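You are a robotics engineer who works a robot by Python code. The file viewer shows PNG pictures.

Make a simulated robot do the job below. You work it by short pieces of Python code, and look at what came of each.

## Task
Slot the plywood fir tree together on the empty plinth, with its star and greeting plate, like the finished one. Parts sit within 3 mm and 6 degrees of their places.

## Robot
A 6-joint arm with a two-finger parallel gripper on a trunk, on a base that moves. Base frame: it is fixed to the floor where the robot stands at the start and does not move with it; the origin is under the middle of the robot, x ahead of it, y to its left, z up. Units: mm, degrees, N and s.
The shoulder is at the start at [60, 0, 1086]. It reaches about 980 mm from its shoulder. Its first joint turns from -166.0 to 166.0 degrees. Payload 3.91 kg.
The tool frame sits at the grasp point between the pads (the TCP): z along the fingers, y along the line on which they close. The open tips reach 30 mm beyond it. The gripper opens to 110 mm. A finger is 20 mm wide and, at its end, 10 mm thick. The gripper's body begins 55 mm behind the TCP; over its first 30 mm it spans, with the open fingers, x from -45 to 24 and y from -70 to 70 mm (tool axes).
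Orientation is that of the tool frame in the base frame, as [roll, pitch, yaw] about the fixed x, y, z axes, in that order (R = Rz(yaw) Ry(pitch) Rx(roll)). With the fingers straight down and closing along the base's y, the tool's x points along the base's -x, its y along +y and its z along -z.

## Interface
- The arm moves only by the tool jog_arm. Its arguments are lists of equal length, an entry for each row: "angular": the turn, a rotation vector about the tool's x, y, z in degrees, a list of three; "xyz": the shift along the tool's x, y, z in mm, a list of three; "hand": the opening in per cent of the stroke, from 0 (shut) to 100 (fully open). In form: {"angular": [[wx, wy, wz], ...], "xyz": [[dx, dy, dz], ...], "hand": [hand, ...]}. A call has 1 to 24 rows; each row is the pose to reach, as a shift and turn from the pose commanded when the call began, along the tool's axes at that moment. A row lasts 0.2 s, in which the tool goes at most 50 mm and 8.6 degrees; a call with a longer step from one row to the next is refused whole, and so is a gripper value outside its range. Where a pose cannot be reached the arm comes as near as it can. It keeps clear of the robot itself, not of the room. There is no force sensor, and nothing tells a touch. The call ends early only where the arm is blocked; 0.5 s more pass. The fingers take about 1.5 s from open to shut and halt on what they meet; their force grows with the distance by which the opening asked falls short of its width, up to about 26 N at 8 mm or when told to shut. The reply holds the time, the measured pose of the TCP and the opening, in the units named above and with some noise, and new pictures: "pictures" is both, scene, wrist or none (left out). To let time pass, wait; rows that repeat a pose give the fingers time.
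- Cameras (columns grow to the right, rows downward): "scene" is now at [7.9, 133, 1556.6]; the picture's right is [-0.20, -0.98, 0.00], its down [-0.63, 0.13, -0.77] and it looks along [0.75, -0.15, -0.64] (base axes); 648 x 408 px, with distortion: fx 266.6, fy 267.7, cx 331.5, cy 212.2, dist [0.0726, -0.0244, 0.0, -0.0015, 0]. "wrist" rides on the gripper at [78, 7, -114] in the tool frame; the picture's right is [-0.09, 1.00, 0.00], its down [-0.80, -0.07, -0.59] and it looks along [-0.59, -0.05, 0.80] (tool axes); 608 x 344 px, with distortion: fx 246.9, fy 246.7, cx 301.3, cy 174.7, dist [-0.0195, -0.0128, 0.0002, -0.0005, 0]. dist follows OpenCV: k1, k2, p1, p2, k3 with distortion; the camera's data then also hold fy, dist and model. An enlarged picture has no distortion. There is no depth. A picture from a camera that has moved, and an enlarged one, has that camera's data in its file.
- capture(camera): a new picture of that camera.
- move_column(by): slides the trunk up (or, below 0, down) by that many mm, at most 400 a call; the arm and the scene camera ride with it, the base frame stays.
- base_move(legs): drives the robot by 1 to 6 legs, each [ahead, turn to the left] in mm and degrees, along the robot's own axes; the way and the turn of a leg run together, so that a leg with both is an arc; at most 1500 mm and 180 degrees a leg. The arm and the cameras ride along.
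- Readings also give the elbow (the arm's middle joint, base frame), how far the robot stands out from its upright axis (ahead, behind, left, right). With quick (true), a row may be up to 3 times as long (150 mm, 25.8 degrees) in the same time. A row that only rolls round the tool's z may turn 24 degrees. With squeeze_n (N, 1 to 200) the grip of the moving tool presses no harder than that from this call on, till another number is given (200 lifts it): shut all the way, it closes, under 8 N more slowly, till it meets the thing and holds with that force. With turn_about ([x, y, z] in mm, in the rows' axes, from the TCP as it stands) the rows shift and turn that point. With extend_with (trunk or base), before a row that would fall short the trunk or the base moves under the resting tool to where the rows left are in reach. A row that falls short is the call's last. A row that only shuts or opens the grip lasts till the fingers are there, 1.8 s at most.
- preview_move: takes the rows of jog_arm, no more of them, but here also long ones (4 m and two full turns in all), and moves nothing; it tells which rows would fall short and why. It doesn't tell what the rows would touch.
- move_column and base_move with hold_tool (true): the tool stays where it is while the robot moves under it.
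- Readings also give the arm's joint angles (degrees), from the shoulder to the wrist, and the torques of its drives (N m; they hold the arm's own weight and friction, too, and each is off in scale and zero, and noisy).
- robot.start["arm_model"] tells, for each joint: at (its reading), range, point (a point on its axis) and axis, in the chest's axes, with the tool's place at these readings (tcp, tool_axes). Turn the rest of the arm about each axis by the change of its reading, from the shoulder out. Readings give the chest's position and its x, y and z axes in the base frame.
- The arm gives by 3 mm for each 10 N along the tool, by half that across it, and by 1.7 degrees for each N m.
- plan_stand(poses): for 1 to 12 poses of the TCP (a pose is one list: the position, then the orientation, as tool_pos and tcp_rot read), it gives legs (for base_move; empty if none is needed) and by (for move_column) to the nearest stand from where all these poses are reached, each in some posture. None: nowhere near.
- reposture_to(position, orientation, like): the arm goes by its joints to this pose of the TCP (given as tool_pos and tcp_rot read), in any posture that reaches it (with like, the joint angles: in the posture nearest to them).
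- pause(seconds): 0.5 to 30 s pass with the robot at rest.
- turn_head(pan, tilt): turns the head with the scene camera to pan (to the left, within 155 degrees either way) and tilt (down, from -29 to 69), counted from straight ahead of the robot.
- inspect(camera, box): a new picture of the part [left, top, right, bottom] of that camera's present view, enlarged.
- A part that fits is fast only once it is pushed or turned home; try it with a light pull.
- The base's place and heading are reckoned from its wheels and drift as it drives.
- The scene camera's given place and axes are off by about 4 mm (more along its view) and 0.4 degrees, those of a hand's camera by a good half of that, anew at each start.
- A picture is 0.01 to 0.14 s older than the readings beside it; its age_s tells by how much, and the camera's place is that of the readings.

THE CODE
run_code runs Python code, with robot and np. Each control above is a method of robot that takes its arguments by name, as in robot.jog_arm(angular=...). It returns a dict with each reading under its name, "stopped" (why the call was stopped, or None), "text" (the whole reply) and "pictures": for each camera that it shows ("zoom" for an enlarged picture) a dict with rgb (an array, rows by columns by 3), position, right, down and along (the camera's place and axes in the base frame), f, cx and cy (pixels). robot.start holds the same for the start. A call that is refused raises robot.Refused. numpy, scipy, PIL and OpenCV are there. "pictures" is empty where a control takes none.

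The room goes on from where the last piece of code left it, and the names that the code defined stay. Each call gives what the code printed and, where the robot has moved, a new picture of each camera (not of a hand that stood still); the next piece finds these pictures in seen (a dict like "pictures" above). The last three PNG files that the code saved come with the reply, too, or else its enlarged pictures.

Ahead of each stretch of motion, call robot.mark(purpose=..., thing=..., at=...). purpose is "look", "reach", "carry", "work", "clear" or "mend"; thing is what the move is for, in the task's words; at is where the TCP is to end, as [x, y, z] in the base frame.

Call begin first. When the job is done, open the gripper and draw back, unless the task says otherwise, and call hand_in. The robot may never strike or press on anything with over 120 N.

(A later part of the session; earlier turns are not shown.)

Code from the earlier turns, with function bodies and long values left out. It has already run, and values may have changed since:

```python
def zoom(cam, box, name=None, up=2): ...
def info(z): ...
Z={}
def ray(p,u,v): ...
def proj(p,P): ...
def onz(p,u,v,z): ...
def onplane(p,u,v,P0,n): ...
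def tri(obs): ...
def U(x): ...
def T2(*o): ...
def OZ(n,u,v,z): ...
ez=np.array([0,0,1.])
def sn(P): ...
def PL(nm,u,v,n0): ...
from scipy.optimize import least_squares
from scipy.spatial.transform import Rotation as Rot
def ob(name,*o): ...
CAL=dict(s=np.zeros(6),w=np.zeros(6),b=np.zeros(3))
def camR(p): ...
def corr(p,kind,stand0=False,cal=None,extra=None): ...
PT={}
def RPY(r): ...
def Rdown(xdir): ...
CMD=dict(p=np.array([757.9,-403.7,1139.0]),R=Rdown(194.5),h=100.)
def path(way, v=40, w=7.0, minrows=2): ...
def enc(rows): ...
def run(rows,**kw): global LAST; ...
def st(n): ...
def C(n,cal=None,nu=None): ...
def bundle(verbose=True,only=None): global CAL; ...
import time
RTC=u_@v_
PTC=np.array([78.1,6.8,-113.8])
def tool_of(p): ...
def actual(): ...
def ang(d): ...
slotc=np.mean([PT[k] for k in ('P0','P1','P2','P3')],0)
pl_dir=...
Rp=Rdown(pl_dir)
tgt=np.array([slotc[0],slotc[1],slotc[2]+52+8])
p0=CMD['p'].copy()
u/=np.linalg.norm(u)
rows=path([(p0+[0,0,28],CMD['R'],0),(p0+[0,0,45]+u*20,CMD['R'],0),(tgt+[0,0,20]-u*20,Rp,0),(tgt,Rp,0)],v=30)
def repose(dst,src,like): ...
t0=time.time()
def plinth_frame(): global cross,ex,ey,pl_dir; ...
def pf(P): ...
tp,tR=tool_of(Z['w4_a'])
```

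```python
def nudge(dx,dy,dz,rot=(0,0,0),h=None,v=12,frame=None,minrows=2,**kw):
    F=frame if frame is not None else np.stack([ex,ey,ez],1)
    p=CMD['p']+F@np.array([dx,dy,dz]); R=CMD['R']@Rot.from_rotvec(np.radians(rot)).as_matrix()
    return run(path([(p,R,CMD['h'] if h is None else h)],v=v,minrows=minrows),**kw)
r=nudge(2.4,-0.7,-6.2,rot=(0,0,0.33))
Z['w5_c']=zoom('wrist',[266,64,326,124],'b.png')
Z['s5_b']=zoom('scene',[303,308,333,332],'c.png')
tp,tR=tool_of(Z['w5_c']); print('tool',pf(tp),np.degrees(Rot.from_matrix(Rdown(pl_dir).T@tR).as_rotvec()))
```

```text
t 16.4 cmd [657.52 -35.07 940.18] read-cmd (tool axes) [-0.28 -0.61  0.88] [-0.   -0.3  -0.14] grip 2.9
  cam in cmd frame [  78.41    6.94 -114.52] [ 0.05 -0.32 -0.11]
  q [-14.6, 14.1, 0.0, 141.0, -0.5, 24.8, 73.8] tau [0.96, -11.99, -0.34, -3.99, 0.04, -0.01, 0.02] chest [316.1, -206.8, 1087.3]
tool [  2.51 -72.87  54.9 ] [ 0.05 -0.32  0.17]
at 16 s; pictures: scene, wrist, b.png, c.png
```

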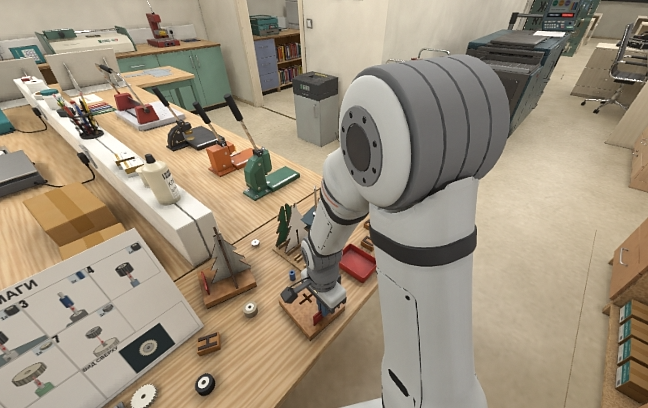

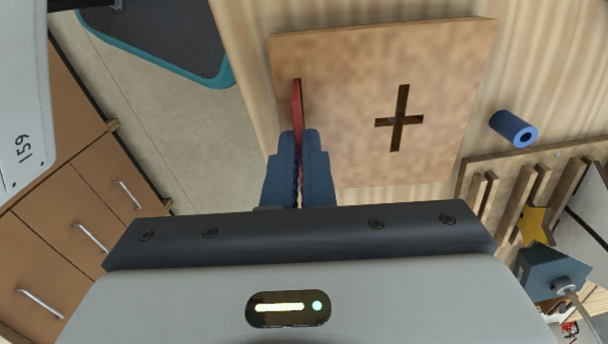

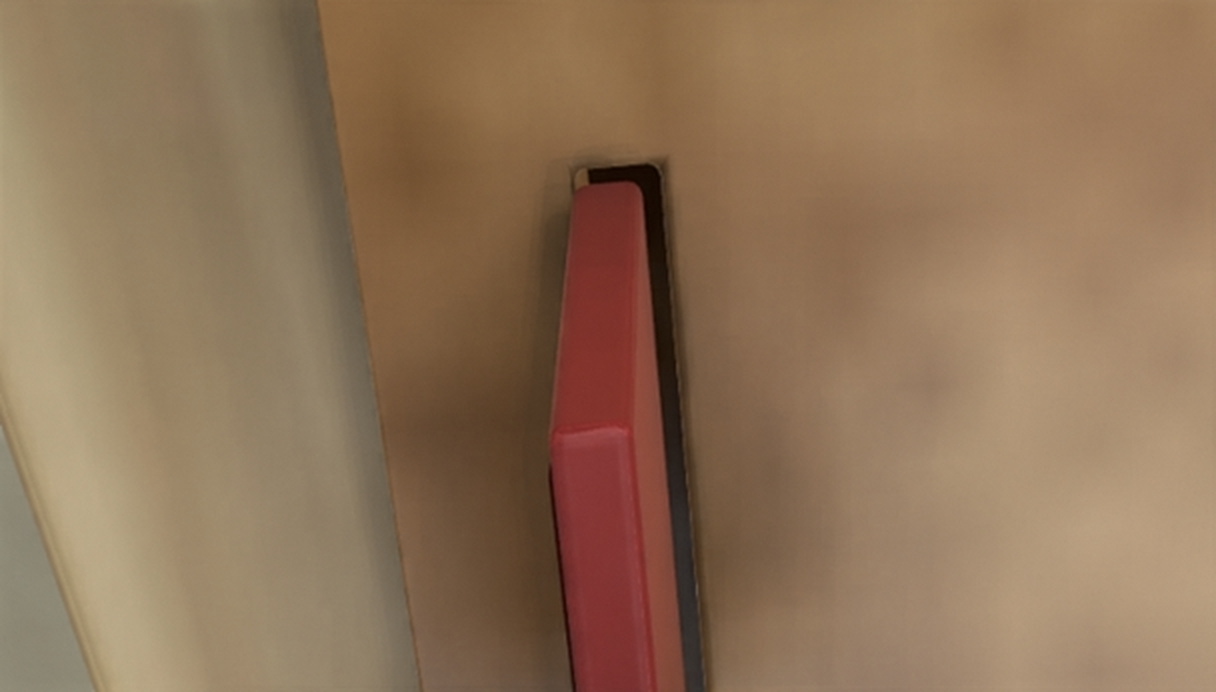

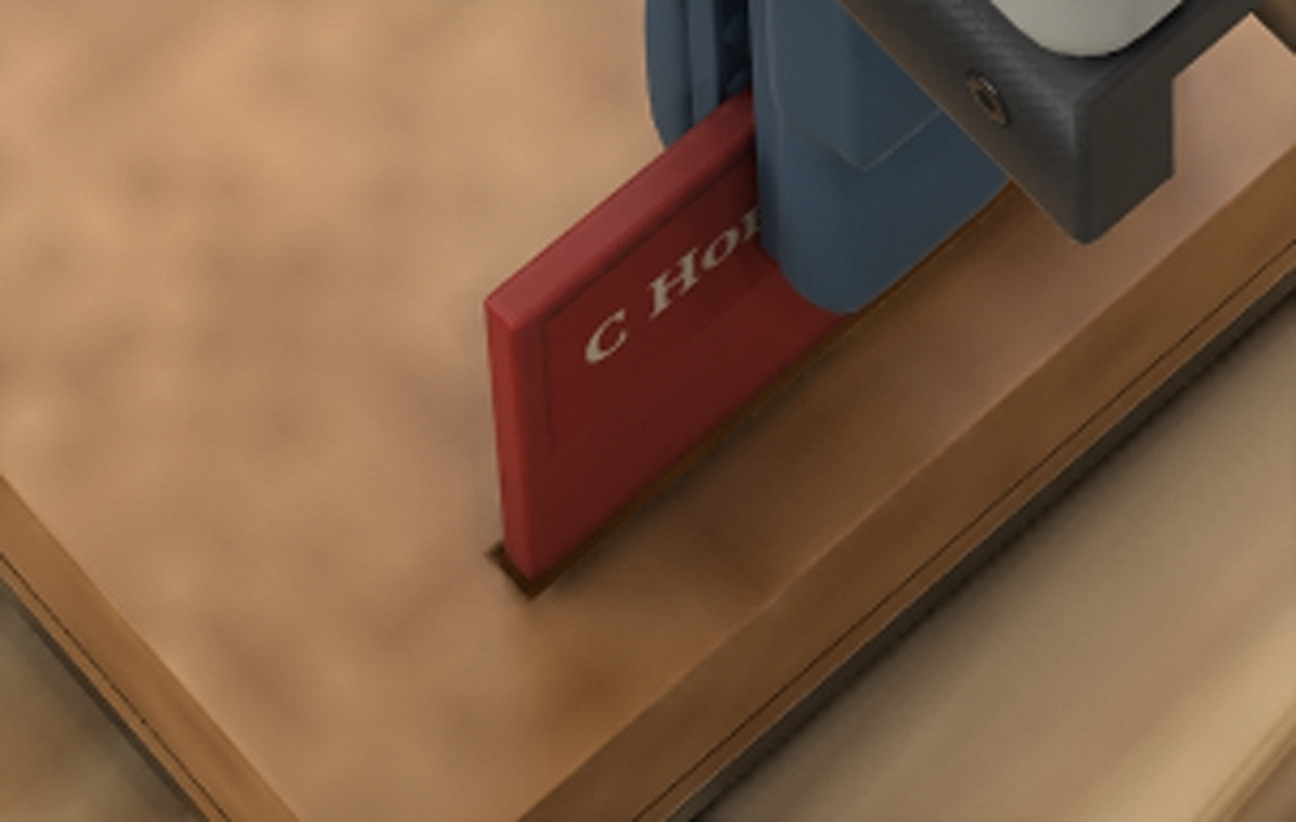

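```python
def align_view(n,pairs):
    # shift a view's camera (translation only, small) so that known points fall on their pixels
    base=C(n)
    def cam(x):
        q=dict(base); R=camR(base)@Rot.from_rotvec(np.radians(x[:3])).as_matrix()
        q.update(position=base['position']+x[3:],right=R[:,0],down=R[:,1],along=R[:,2]); return q
    sg=np.array([.05,.05,.05,.4,.4,.4])
    def res(x):
        q=cam(x); return np.r_[np.concatenate([(proj(q,PT[k] if isinstance(k,str) else k)[0]-[U(u),U(v)])/0.5 for k,u,v in pairs]),x/sg]
    s=least_squares(res,np.zeros(6)); print(n,'shift',s.x,'res',np.abs(s.fun[:-6]).max()*.5); return cam(s.x)
cw=align_view('w5_c',[('P0',662,162),('P3',573,168)])
cs=align_view('s5_b',[('P0',488,556),('P3',531,602)])
for nm,a,b in [('hb0',(641,180),(506,558)),('hb3',(576,185),(534,584)),('ht0',(632,427),(484,304)),('ht3',(551,432),(514,333))]:
    X,e=tri([(cw,U(a[0]),U(a[1])),(cs,U(b[0]),U(b[1]))]); print(nm,pf(X),e)
```

```text
w5_c shift [ 0.    0.01  0.    0.16  0.22 -0.05] res 0.44778142811253474
s5_b shift [-0.   -0.    0.   -0.01  0.03 -0.02] res 0.5653832144543571
hb0 [ 36.   -70.68   0.56] [0.02, 0.02]
hb3 [ 36.24 -74.42   1.74] [0.11, 0.11]
ht0 [ 35.94 -70.69  40.42] [0.12, 0.12]
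ht3 [ 36.11 -74.45  41.03] [0.02, 0.02]
at 16 s; pictures: none, as the robot has not moved
```

```python
p0=CMD['p'].copy(); R=CMD['R']
rows=[(p0+0.6*ey,R,0),(p0+0.6*ey-[0,0,1.5],R,0),(p0+0.6*ey-[0,0,3.2],R,0),(p0+0.6*ey-[0,0,5],R,0)]
r=run(rows)
Z['w6_c']=zoom('wrist',[266,64,326,124],'b.png')
Z['s6_b']=zoom('scene',[303,308,333,332],'c.png')
tp,tR=tool_of(Z['w6_c']); print('tool',pf(tp),np.degrees(Rot.from_matrix(Rdown(pl_dir).T@tR).as_rotvec()))
```

```text
t 17.5 cmd [657.94 -34.64 935.18] read-cmd (tool axes) [-0.15 -0.21 -0.82] [-0.   -0.3  -0.04] grip 2.9
  cam in cmd frame [  77.69    7.61 -113.92] [-0.02 -0.26 -0.02]
  q [-14.6, 14.8, 0.0, 141.0, -0.6, 24.2, 73.9] tau [0.22, -12.09, -0.19, -3.65, -0.11, 0.01, 0.11] chest [316.1, -206.7, 1087.2]
tool [  1.92 -71.59  49.21] [-0.02 -0.26  0.26]
at 17 s; pictures: scene, wrist, b.png, c.png
```

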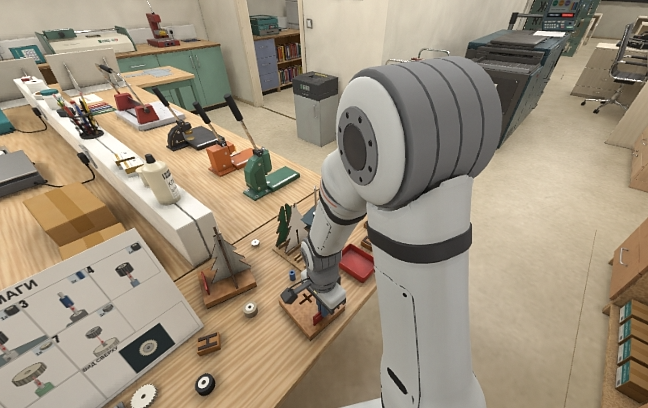

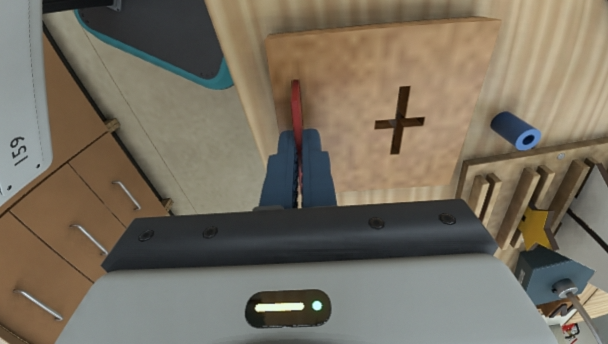

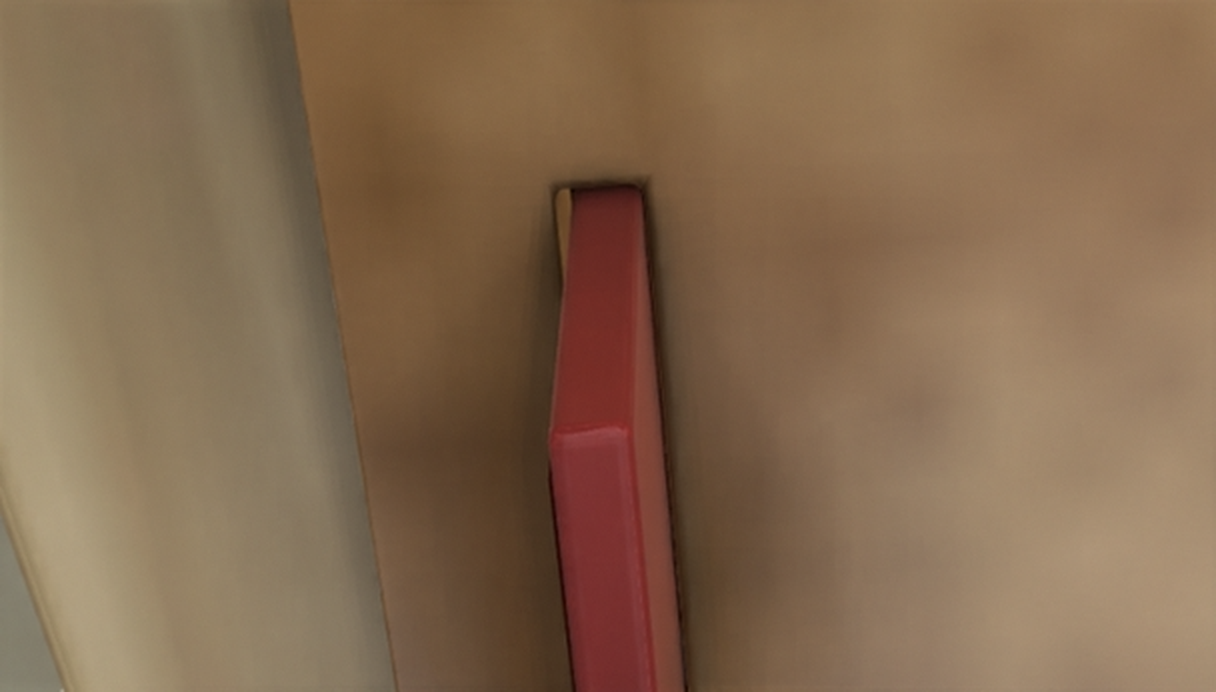

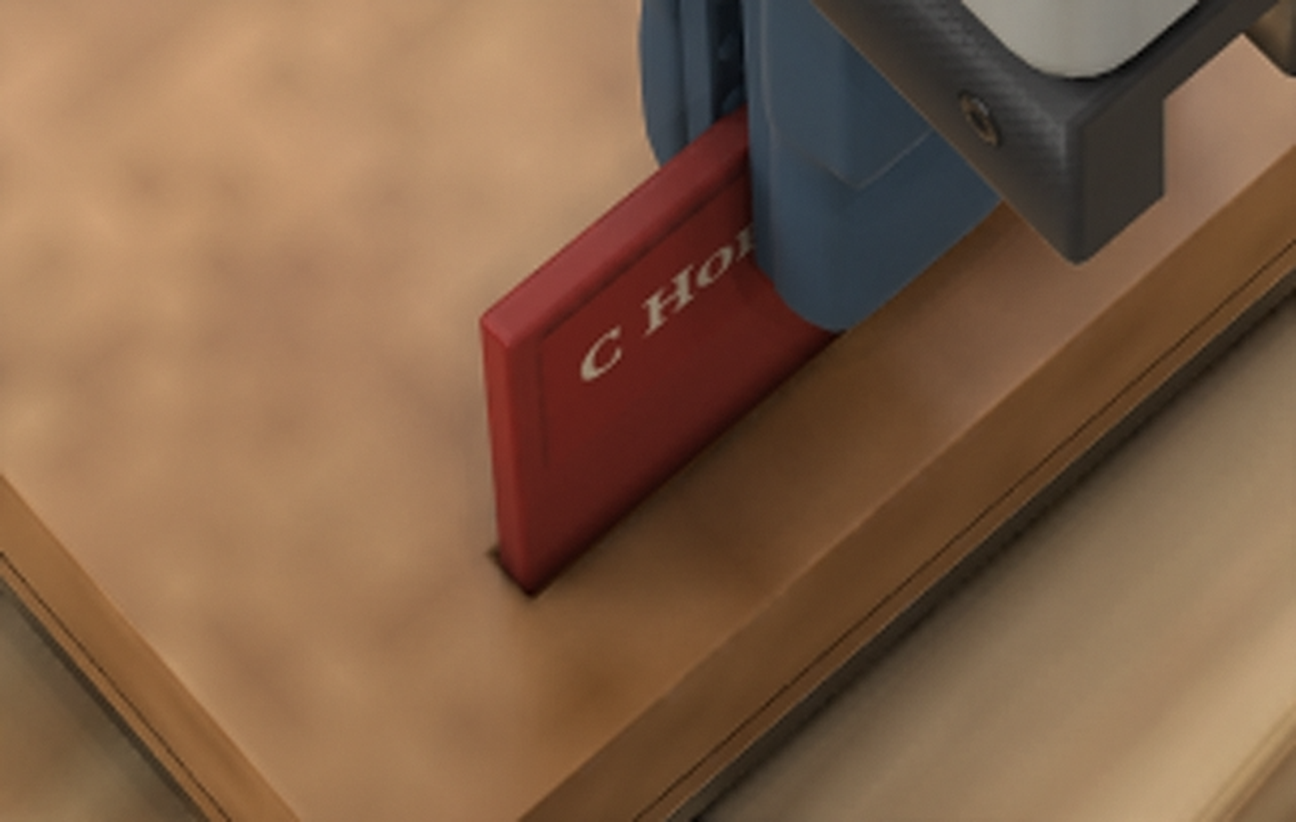

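```python
print(Z['s5_b']['position'],Z['s6_b']['position'],Z['w5_c']['position'],Z['w6_c']['position'])
cs=align_view('s6_b',[('P0',488,556),('P3',531,602)])
cw=align_view('w6_c',[('P0',646,181),('P3',555,187)])
for nm,a,b in [('ht0',(632,427),(479,321)),('ht3',(551,432),(510,350))]:
    X,e=tri([(cw,U(a[0]),U(a[1])),(cs,U(b[0]),U(b[1]))]); print(nm,pf(X),e)
Z['w6_b']=zoom('wrist',[255,5,510,200],'a.png')
print(info(Z['w6_b']))
for k in ['pa','pb','pd','L0','L1','S0','S3']: print(k,proj(C('w6_b'),PT[k])[0]*2+.5)
```

```text
[ 289.6  -76.8 1556.6] [ 289.6  -76.7 1556.6] [ 606.3   24.7 1054.7] [ 607.7   25.1 1049.1]
s6_b shift [-0.   -0.    0.   -0.    0.03 -0.01] res 0.5635230359848151
w6_c shift [-0.   -0.01 -0.01 -0.18 -0.16  0.  ] res 0.5338939274964787
ht0 [ 35.98 -69.82  36.68] [0.09, 0.09]
ht3 [ 36.03 -73.53  37.05] [0.08, 0.08]
{'position': [607.7, 25.1, 1049.1], 'right': [0.759, 0.6511, 0.001], 'down': [0.5213, -0.6087, 0.5981], 'along': [0.39, -0.4534, -0.8015], 'f': 417.4, 'cx': 157.9, 'cy': 301.8, 'age_s': 0.026, 'rgb': (346, 608, 3)}
pa [1023.03   55.54]
pb [823.98 637.26]
pd [190.75 143.21]
L0 [689.62 300.01]
L1 [649.97 533.83]
S0 [739.75 406.88]
S3 [567.11 420.61]
at 17 s; pictures: a.png
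```

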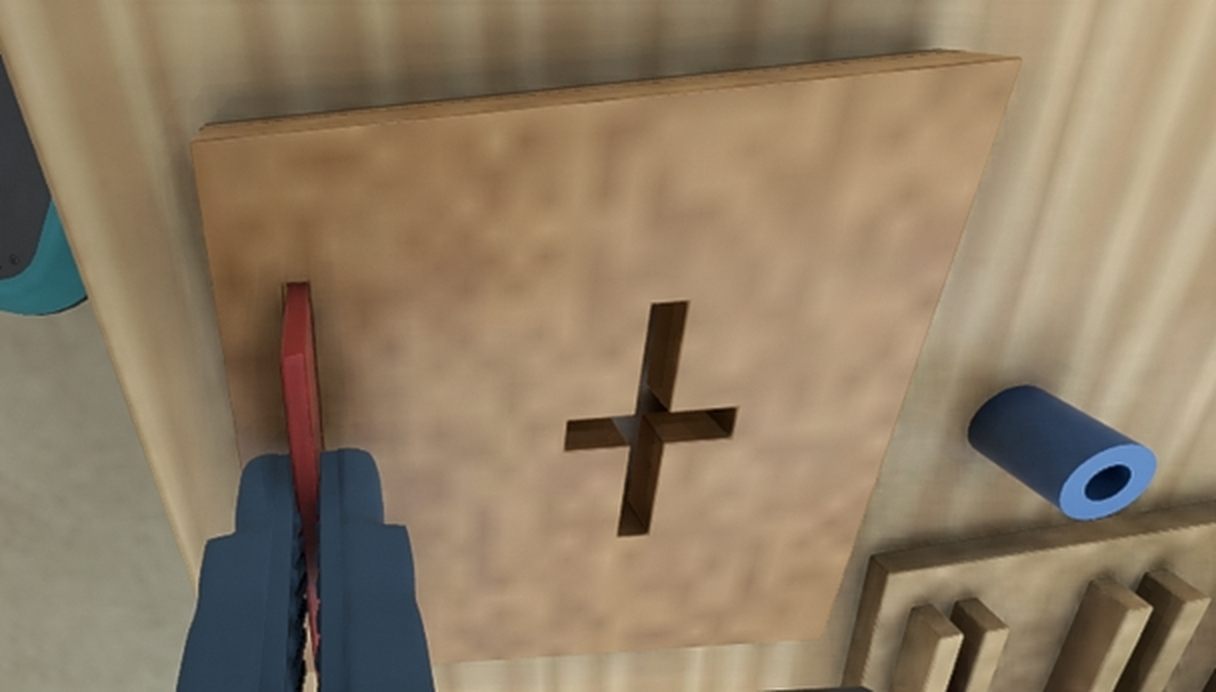

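```python
robot.mark(purpose='work',thing='greeting plate',at=[658,-35,922])
r=nudge(0,-0.2,-14.5,v=5)
Z['w7_c']=zoom('wrist',[266,74,326,134],'b.png')
Z['s7_b']=zoom('scene',[303,308,333,332],'c.png')
tp,tR=tool_of(Z['w7_c']); print('tool',pf(tp),np.degrees(Rot.from_matrix(Rdown(pl_dir).T@tR).as_rotvec()))
# the finished one's plate height
print(tri([(C('w0_a'),U(903),U(371)),(C('s0_fin'),U(533),U(607)),(C('s1_fin'),U(467),U(528))]), PT['f1'])
```

```text
t 18.6 cmd [657.8  -34.79 920.68] read-cmd (tool axes) [-0.58  0.41 -2.62] [-0.1  -0.4  -0.14] grip 2.9
  cam in cmd frame [  77.35    6.46 -116.52] [-0.1  -0.3   0.02]
  q [-14.5, 17.0, 0.0, 141.3, -0.7, 21.6, 73.9] tau [0.78, -9.61, 0.02, -2.68, -0.07, -0.12, 0.05] chest [315.6, -206.9, 1087.4]
tool [  1.52 -72.85  37.34] [-0.1  -0.3   0.31]
(array([706.74, 287.23, 914.81]), [2.23, 2.63, 1.84]) [678.74 289.06 886.48]
at 19 s; pictures: scene, wrist, b.png, c.png
```

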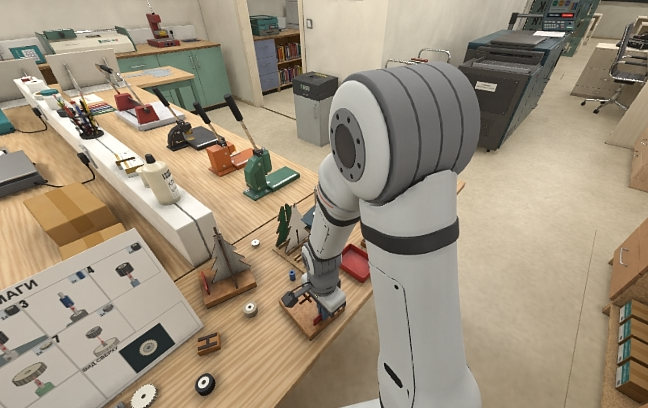

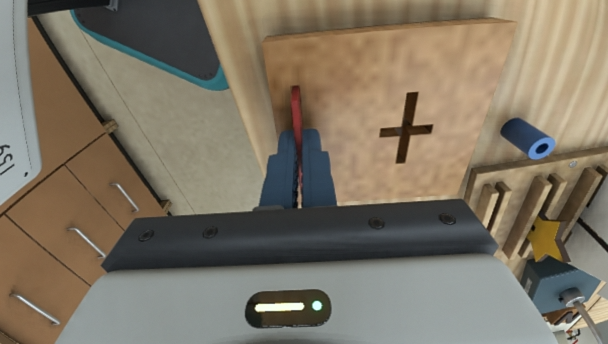

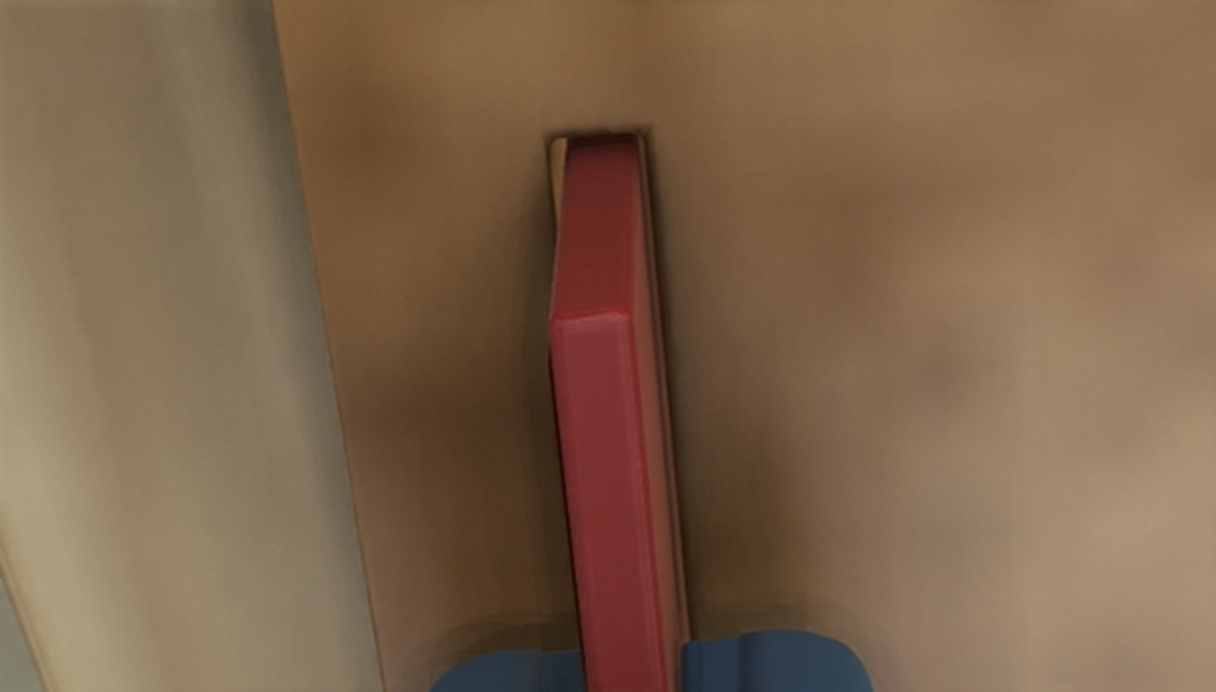

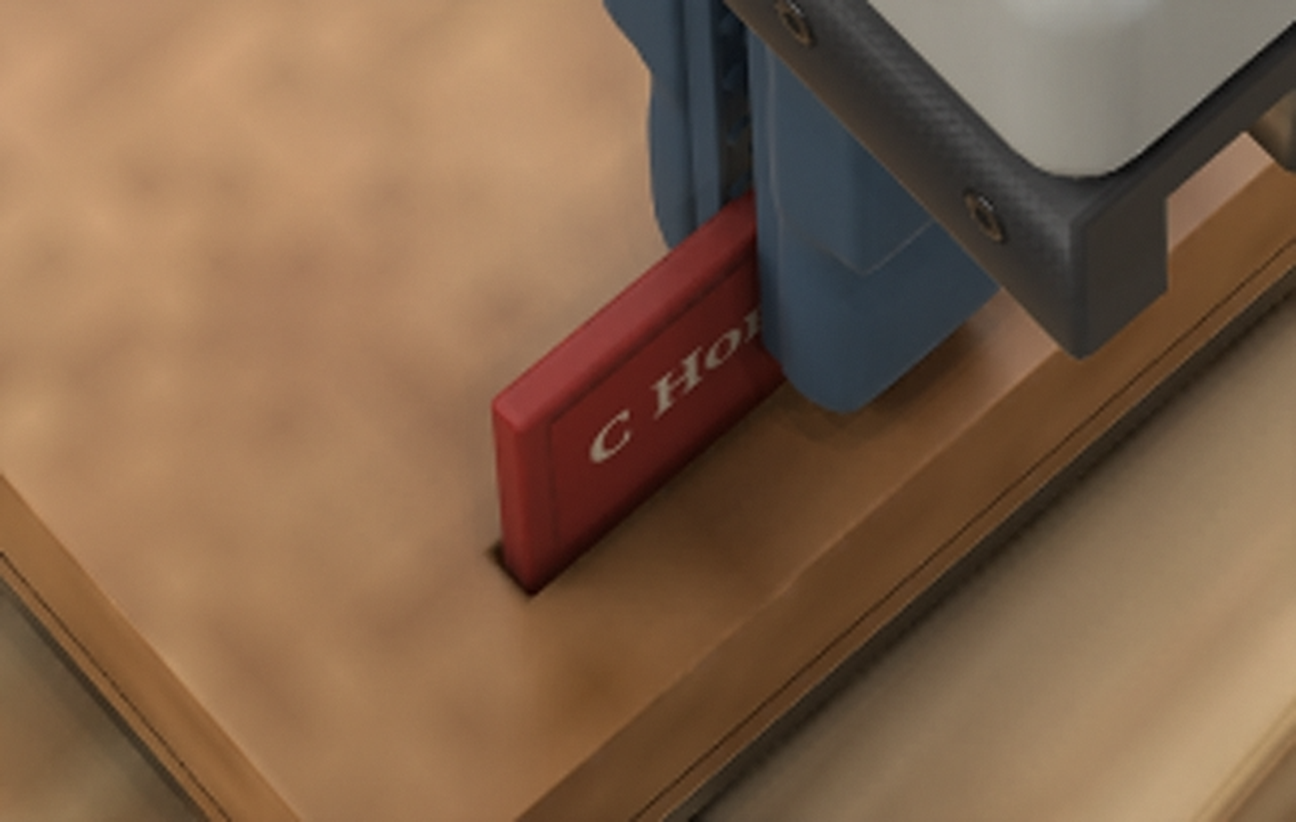

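```python
cs=align_view('s7_b',[('P0',488,554),('P3',530,600)])
cw=align_view('w7_c',[('P0',646,131),('P3',548,137)])
for nm,a,b in [('ht0',(632,310),(490,404)),('ht3',(551,317),(521,432))]:
    X,e=tri([(cw,U(a[0]),U(a[1])),(cs,U(b[0]),U(b[1]))]); print(nm,pf(X),e)
Z['s7_fin']=zoom('scene',[194,268,232,304],'a.png')
print(tri([(C('w0_a'),U(903),U(371)),(C('s0_fin'),U(524),U(611)),(C('s1_fin'),U(450),U(531))]))
print(tri([(C('w0_a'),U(888),U(373)),(C('s0_fin'),U(533),U(606)),(C('s1_fin'),U(465),U(527))]))
print(tri([(C('w0_a'),U(914),U(486)),(C('s0_fin'),U(407),U(518)),(C('s1_fin'),U(410),U(381))]))
```

```text
s7_b shift [-0.   -0.    0.   -0.    0.01 -0.01] res 0.32082606137629455
w7_c shift [ 0.02  0.03  0.01  0.21  0.82 -0.21] res 0.7026004340740428
ht0 [ 35.71 -70.    23.52] [0.09, 0.09]
ht3 [ 35.73 -73.73  24.  ] [0.08, 0.08]
(array([707.73, 291.44, 912.91]), [1.33, 2.28, 1.19])
(array([709.76, 288.36, 912.21]), [1.64, 2.68, 1.1])
(array([767.4 , 332.24, 910.58]), [0.12, 0.26, 0.3])
at 19 s; pictures: a.png
```

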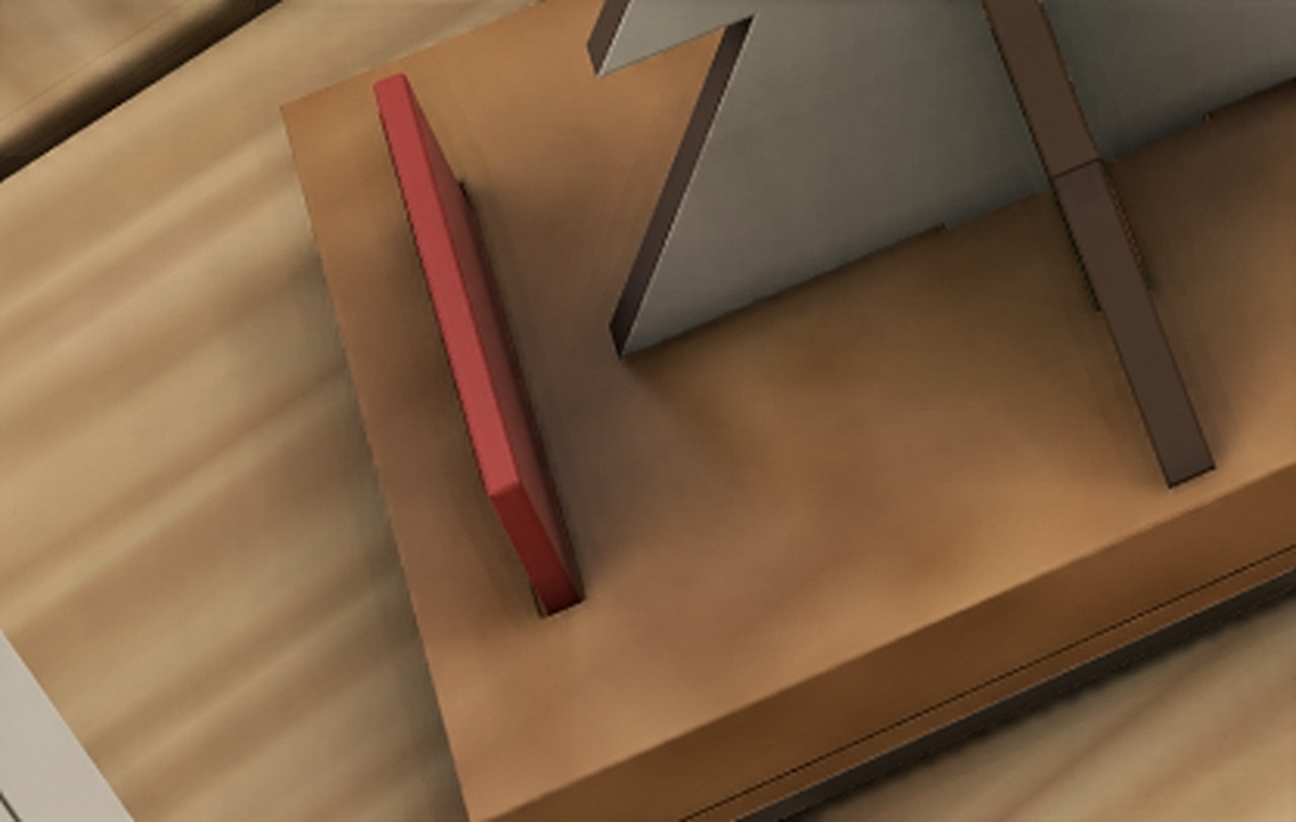

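```python
d=PT['wBL']-PT['wBR']; rack_dir=ang(d); Rr=Rdown(rack_dir); print(rack_dir)
rx,ry=Rr[:,0],Rr[:,1]
gc=(PT['gTL']+PT['gTR'])/2+3*ry; print(gc, (PT['gBL']-gc)@ry,(PT['g2L']-gc)@ry,(PT['g3L']-gc)@ry)
p0=CMD['p'].copy(); R=CMD['R']
robot.mark(purpose='clear',thing='greeting plate',at=[658,-35,960])
r=run([(p0+[0,0,2],R,0),(p0+[0,0,2],R,16),(p0+[0,0,12],R,18),(p0+[0,0,36],R,20)])
robot.mark(purpose='reach',thing='green panel',at=[round(gc[0]),round(gc[1]),1017])
hov=np.array([gc[0],gc[1],1085.])
way=[(hov-ry*140+rx*35+[0,0,10],Rr,20),(hov-ry*70+[0,0,25],Rr,20),(hov-ry*15+[0,0,20],Rr,20),(hov,Rr,20)]
rows=path(way,v=40)
print(len(rows),robot.preview_move(**enc(rows))['text'])
r=run(rows)
Z['w8_a']=zoom('wrist',[220,0,420,150],'a.png')
Z['s8_a']=zoom('scene',[262,175,325,245],'b.png')
Z['s8_pl']=zoom('scene',[276,274,348,342],'c.png')
```

```text
142.4432216384404
[ 944.96  110.96 1026.55] -3.352181478729196 -3.45763931814208 -4.40326001160118
t 20.2 cmd [657.8  -34.79 956.68] read-cmd (tool axes) [ 0.64 -1.07 -0.92] [ 0.1   0.1  -0.04] grip 21.8
  cam in cmd frame [  78.47    7.18 -114.12] [ 0.19  0.01 -0.12]
  q [-14.6, 11.4, 0.0, 140.4, -0.1, 28.2, 73.3] tau [0.6, -11.9, -0.25, -4.69, -0.08, 0.09, 0.07] chest [316.4, -206.6, 1087.2]
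12 every row is in reach
t 23.1 cmd [ 944.96  110.96 1085.  ] read-cmd (tool axes) [-1.42 -1.13  1.7 ] [0.2  0.   0.04] grip 21.8
  cam in cmd frame [  77.13    7.35 -114.5 ] [0.21 0.03 0.01]
  q [-13.4, 39.6, 0.0, 68.8, -0.1, 71.7, 65.5] tau [0.55, -24.78, -0.37, -7.73, 0.04, -0.01, 0.07] chest [316.0, -206.8, 1087.3]
at 23 s; pictures: scene, wrist, a.png, b.png, c.png
```

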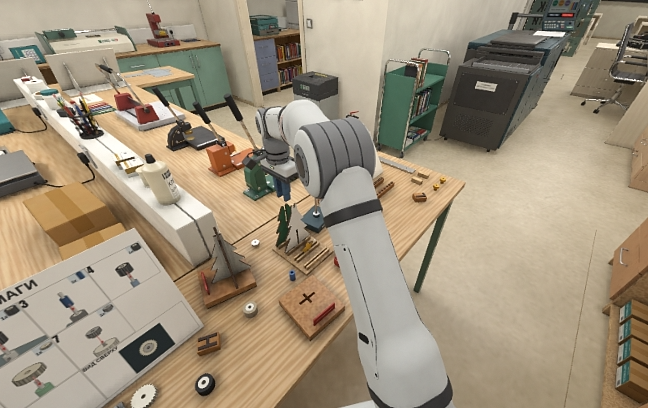

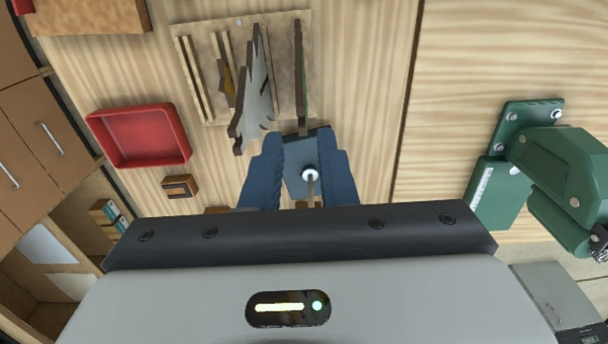

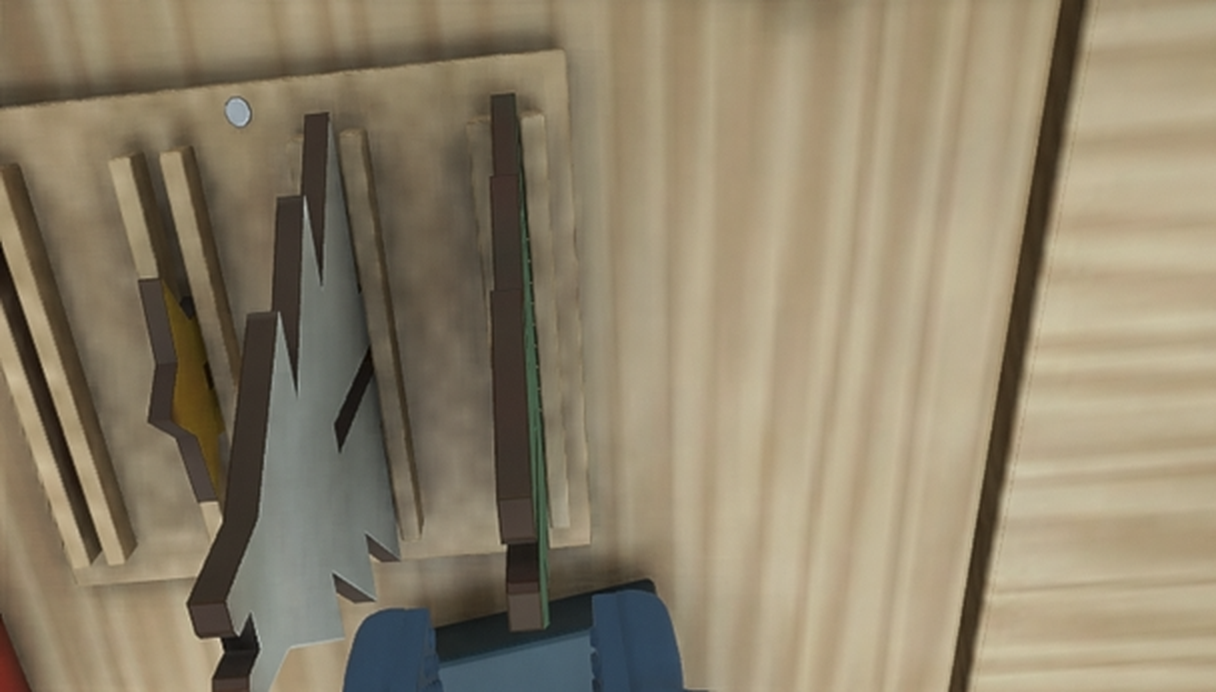

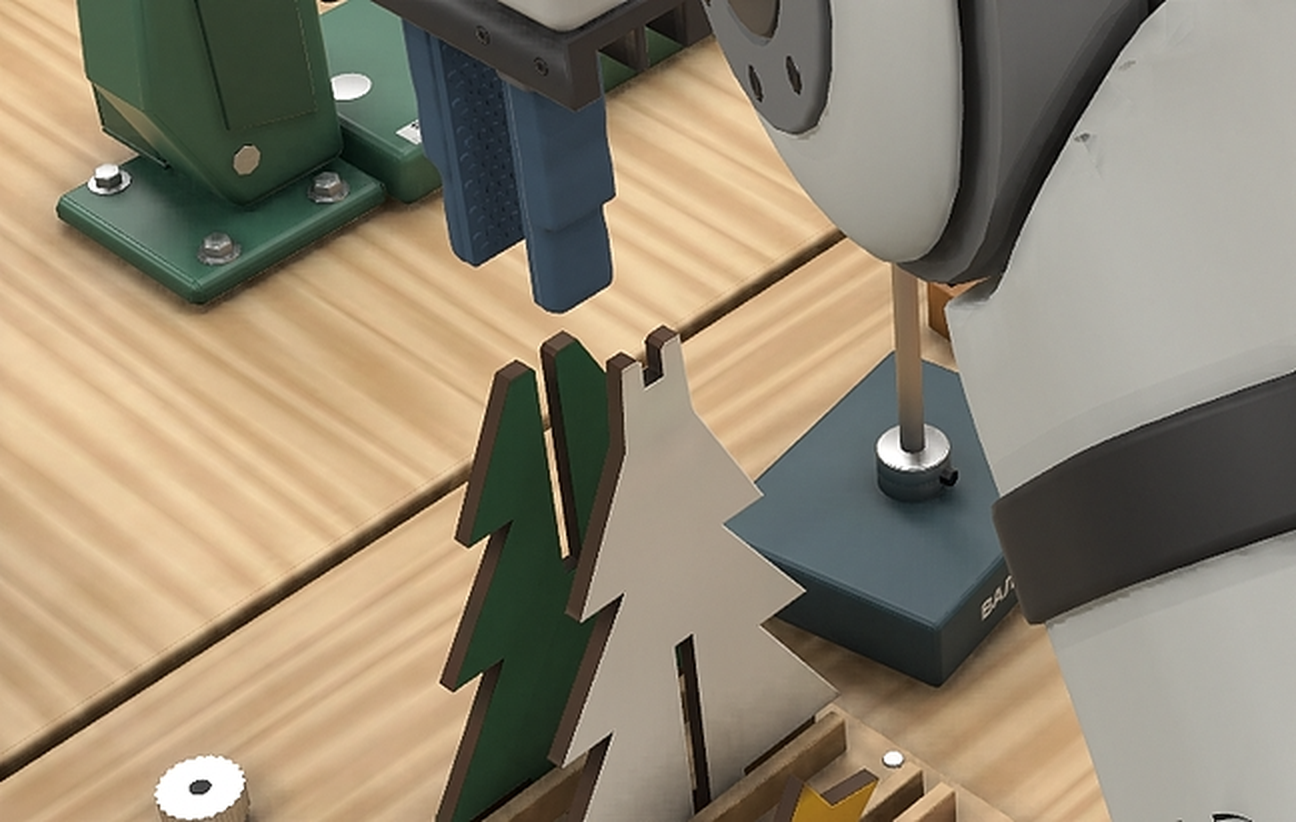

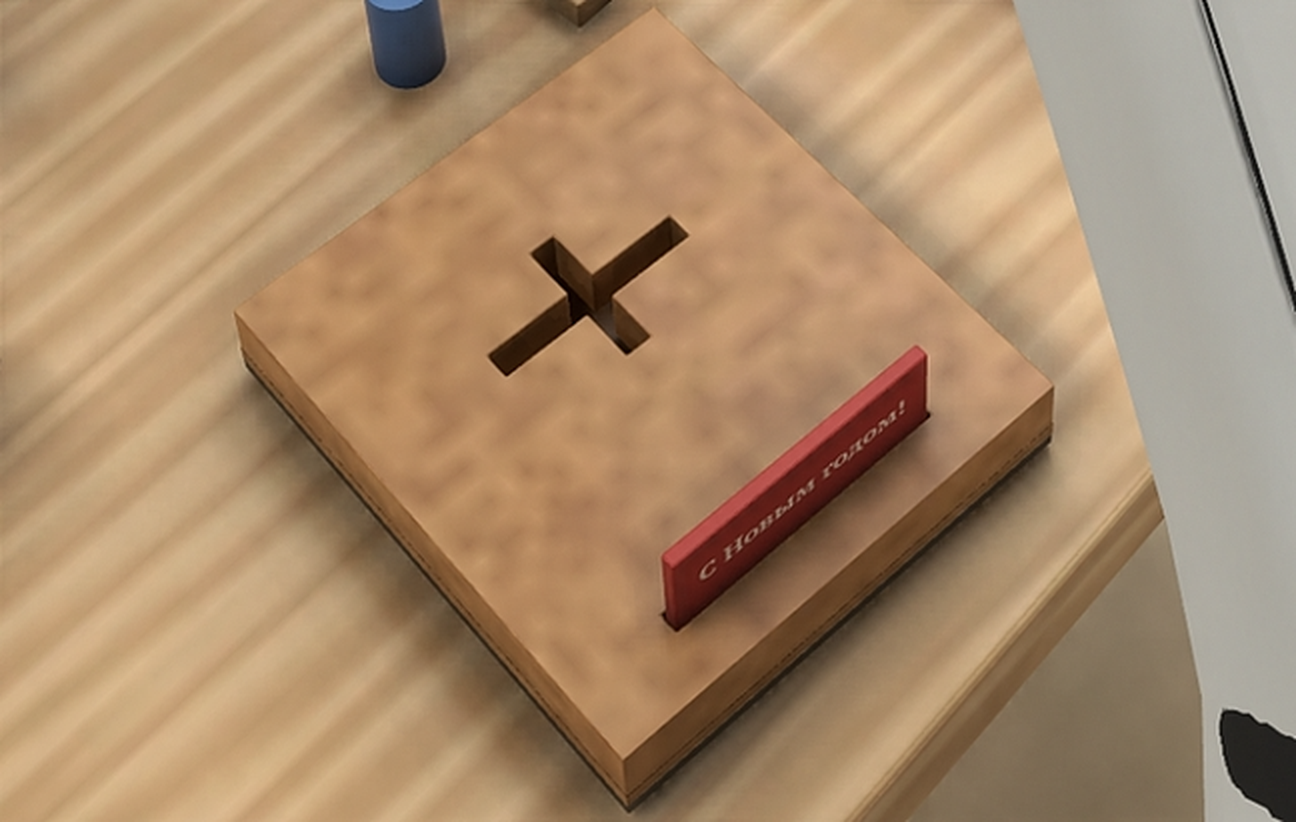

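```python
repose('w8_kd','w2_d','w8_a'); repose('w8_kf','w2_f','w8_a')
ob('k3_8',('w8_kf',594,539),('s8_a',482,35)); ob('k4_8',('w8_kf',256,557),('s8_a',541,67))
ob('gBL',('w8_a',491,96)); ob('g2L',('w8_a',490,177),('s8_a',453,691)); ob('g3L',('w8_a',491,291),('s8_a',468,547)); ob('gTL',('w8_a',498,501),('s8_a',508,380)); ob('gTR',('w8_a',510,631),('s8_a',573,339))
ob('wBL',('w8_a',305,115)); ob('w2L',('w8_a',277,198),('s8_a',563,766)); ob('w3L',('w8_a',247,314),('s8_a',580,623)); ob('wTL',('w8_a',189,605),('s8_a',621,368))
ob('screw1',('w8_a',238,111)); ob('screw2',('s8_a',893,759)); ob('gear',('s8_a',200,787)); ob('stL',('w8_a',139,280)); ob('stT',('w8_a',148,421))
t0=time.time();bundle(False,only=['gBL','g2L','g3L','gTL','gTR','wBL','wBR','wTL','wTR']);print(time.time()-t0)
plinth_frame(); print(pl_dir,cross)
tp,tR=tool_of(Z['w8_a'])
for k in ['gBL','g2L','g3L','g3R','gTL','gTR','k3_8','k4_8']: print(k,tR.T@(PT[k]-tp), Rr.T@(PT[k]-gc))
```

```text
{'s': array([ 0.05, -0.12, -0.06, -0.53,  2.13,  2.7 ]), 'w': array([ 0.11, -0.05, -0.17,  0.64, -0.43, -2.9 ]), 'b': array([-3.31,  3.71, -0.39])} 
sd [0.05 0.08 0.07 1.41 1.63 2.11 0.06 0.06 0.07 0.87 1.26 1.84 0.67 0.67 0.04] rms 0.817134982029911 
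 {'s0': array([-0.  ,  0.01, -0.01,  0.05,  0.02, -0.04]), 's1': array([ 0.  , -0.01, -0.  , -0.02,  0.01,  0.06]), 's2': array([-0.  ,  0.01, -0.  ,  0.07, -0.01,  0.01]), 's3': array([-0.  , -0.01, -0.  , -0.06, -0.01, -0.  ]), 's4': array([-0.  , -0.01,  0.  , -0.08,  0.01, -0.02]), 's8': array([ 0.  ,  0.  ,  0.01,  0.03, -0.02, -0.  ]), 'w0': array([-0.  , -0.01, -0.01,  0.2 ,  0.1 ,  0.19]), 'w1': array([ 0.06,  0.02,  0.01, -0.29, -0.11, -0.42]), 'w2': array([-0.02, -0.02, -0.01,  0.14,  0.31, -0.79]), 'w3': array([-0.03,  0.03,  0.02,  0.32,  0.23, -0.25]), 'w4': array([ 0.04, -0.  , -0.02, -0.18, -0.25,  0.25]), 'w8': array([-0.02, -0.01, -0.01, -0.14, -0.32,  1.62])}
screw1 [856.1   94.   872.08] [628.17 589.19 872.08] sd [0.88 0.85 2.07] [0.5, 0.1, 2.3, 1.4, 0.2, 0.8]
plL [832.85  24.84 911.44] [651.1  519.92 911.44] sd [0.83 0.81 2.05] [0.8, 2.3, 0.0, 0.3]
stT [887.81  37.78 925.45] [687.28 563.27 925.45] sd [0.8  0.78 2.05] [2.1, 0.7, 0.2, 0.6, 1.0, 0.3, 0.8, 0.4]
wBL [869.4  108.72 887.72] [629.97 608.95 887.72] sd [0.87 0.85 2.07] [0.9, 0.2, 0.7, 0.3, 0.2]
wBR [960.89  38.56 887.75] [745.25 607.77 887.75] sd [0.82 0.78 2.08] [1.1, 1.7, 0.5, 0.3]
wTL [ 907.77   79.61 1053.11] [ 678.13  608.7  1053.11] sd [0.83 0.79 2.07] [0.5, 0.7, 0.6, 0.2, 0.2, 0.7]
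wTR [ 923.22   67.44 1053.39] [ 697.79  608.25 1053.39] sd [0.83 0.78 2.07] [0.8, 0.2, 0.2, 0.2]
g3L [915.81 129.74 982.59] [654.46 653.62 982.59] sd [0.88 0.84 2.08] [1.6, 0.5, 0.2, 0.7, 0.1]
g2L [905.52 137.58 937.7 ] [641.52 653.72 937.7 ] sd [0.88 0.85 2.07] [1.2, 0.4, 0.9, 0.5, 0.3, 0.1]
gBL [896.94 144.16 887.5 ] [630.72 653.82 887.5 ] sd [0.89 0.87 2.08] [1.1, 1.4, 0.8, 0.6, 0.5]
gTL [ 933.58  116.53 1027.13] [ 676.61  653.73 1027.13] sd [0.86 0.81 2.07] [0.4, 0.4, 0.4, 0.6, 0.7]
gTR [ 951.94  102.03 1027.5 ] [ 700.    653.16 1027.5 ] sd [0.83 0.79 2.07] [0.3, 0.8, 0.3, 0.5, 0.3, 1.3]
18.329936027526855
135.9671851088957 [709.7   15.89 886.73]
gBL [ 59.1   -2.36 198.23] [ 58.3   -2.95 139.05]
g2L [ 48.33  -2.52 148.02] [47.49 -2.93 88.85]
g3L [ 35.41  -2.63 103.12] [34.56 -2.88 43.96]
g3R [-32.52  -2.02 103.01] [-33.38  -2.29  43.89]
gTL [13.29 -2.43 58.57] [12.41 -2.52 -0.58]
gTR [-10.1   -2.73  58.19] [-10.98  -2.82  -0.95]
k3_8 [ 22.58 -25.87 -63.89] [  21.64  -25.51 -123.13]
k4_8 [ 22.6  -46.77 -63.81] [  21.67  -46.42 -123.13]
at 23 s; pictures: none, as the robot has not moved
```

```python
def tool_true(cam):
    c=CAL['w']; Rm=RTC@Rot.from_rotvec(np.radians(c[:3])).as_matrix(); pm=PTC+RTC@c[3:]
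    R=camR(cam)@Rm.T; return np.array(cam['position'])-R@pm,R
tp,tR=tool_true(C('w8_a'))
for k in ['gBL','g3L','g3R','gTL','gTR','k3_8','k4_8']: print(k,tR.T@(PT[k]-tp))
g=CMD['p']+rx*1.6+ry*0.4; g[2]=CMD['p'][2]-67
robot.mark(purpose='reach',thing='green panel',at=g.round(0).tolist())
rows=path([(g+[0,0,40],Rr,19),(g,Rr,17)],v=25)+[(g,Rr,0)]
r=run(rows)
Z['w9_a']=zoom('wrist',[220,20,420,190],'a.png')
Z['s9_a']=zoom('scene',[262,185,325,265],'b.png')
```

```text
gBL [ 59.92  -2.08 196.74]
g3L [ 36.19  -2.37 101.65]
g3R [-31.74  -1.76 101.56]
gTL [14.05 -2.18 57.1 ]
gTR [-9.34 -2.48 56.73]
k3_8 [ 23.29 -25.65 -65.35]
k4_8 [ 23.31 -46.56 -65.27]
t 25.2 cmd [ 943.93  112.25 1018.  ] read-cmd (tool axes) [-1.05 -0.27  1.  ] [0.3  0.1  0.04] grip 5.5
  cam in cmd frame [  77.7     8.31 -113.2 ] [0.29 0.11 0.09]
  q [-13.6, 42.9, 0.0, 73.5, 0.0, 63.9, 65.7] tau [0.47, -25.16, 0.06, -7.44, -0.12, 0.12, 0.07] chest [316.2, -206.7, 1087.3]
at 25 s; pictures: scene, wrist, a.png, b.png
```

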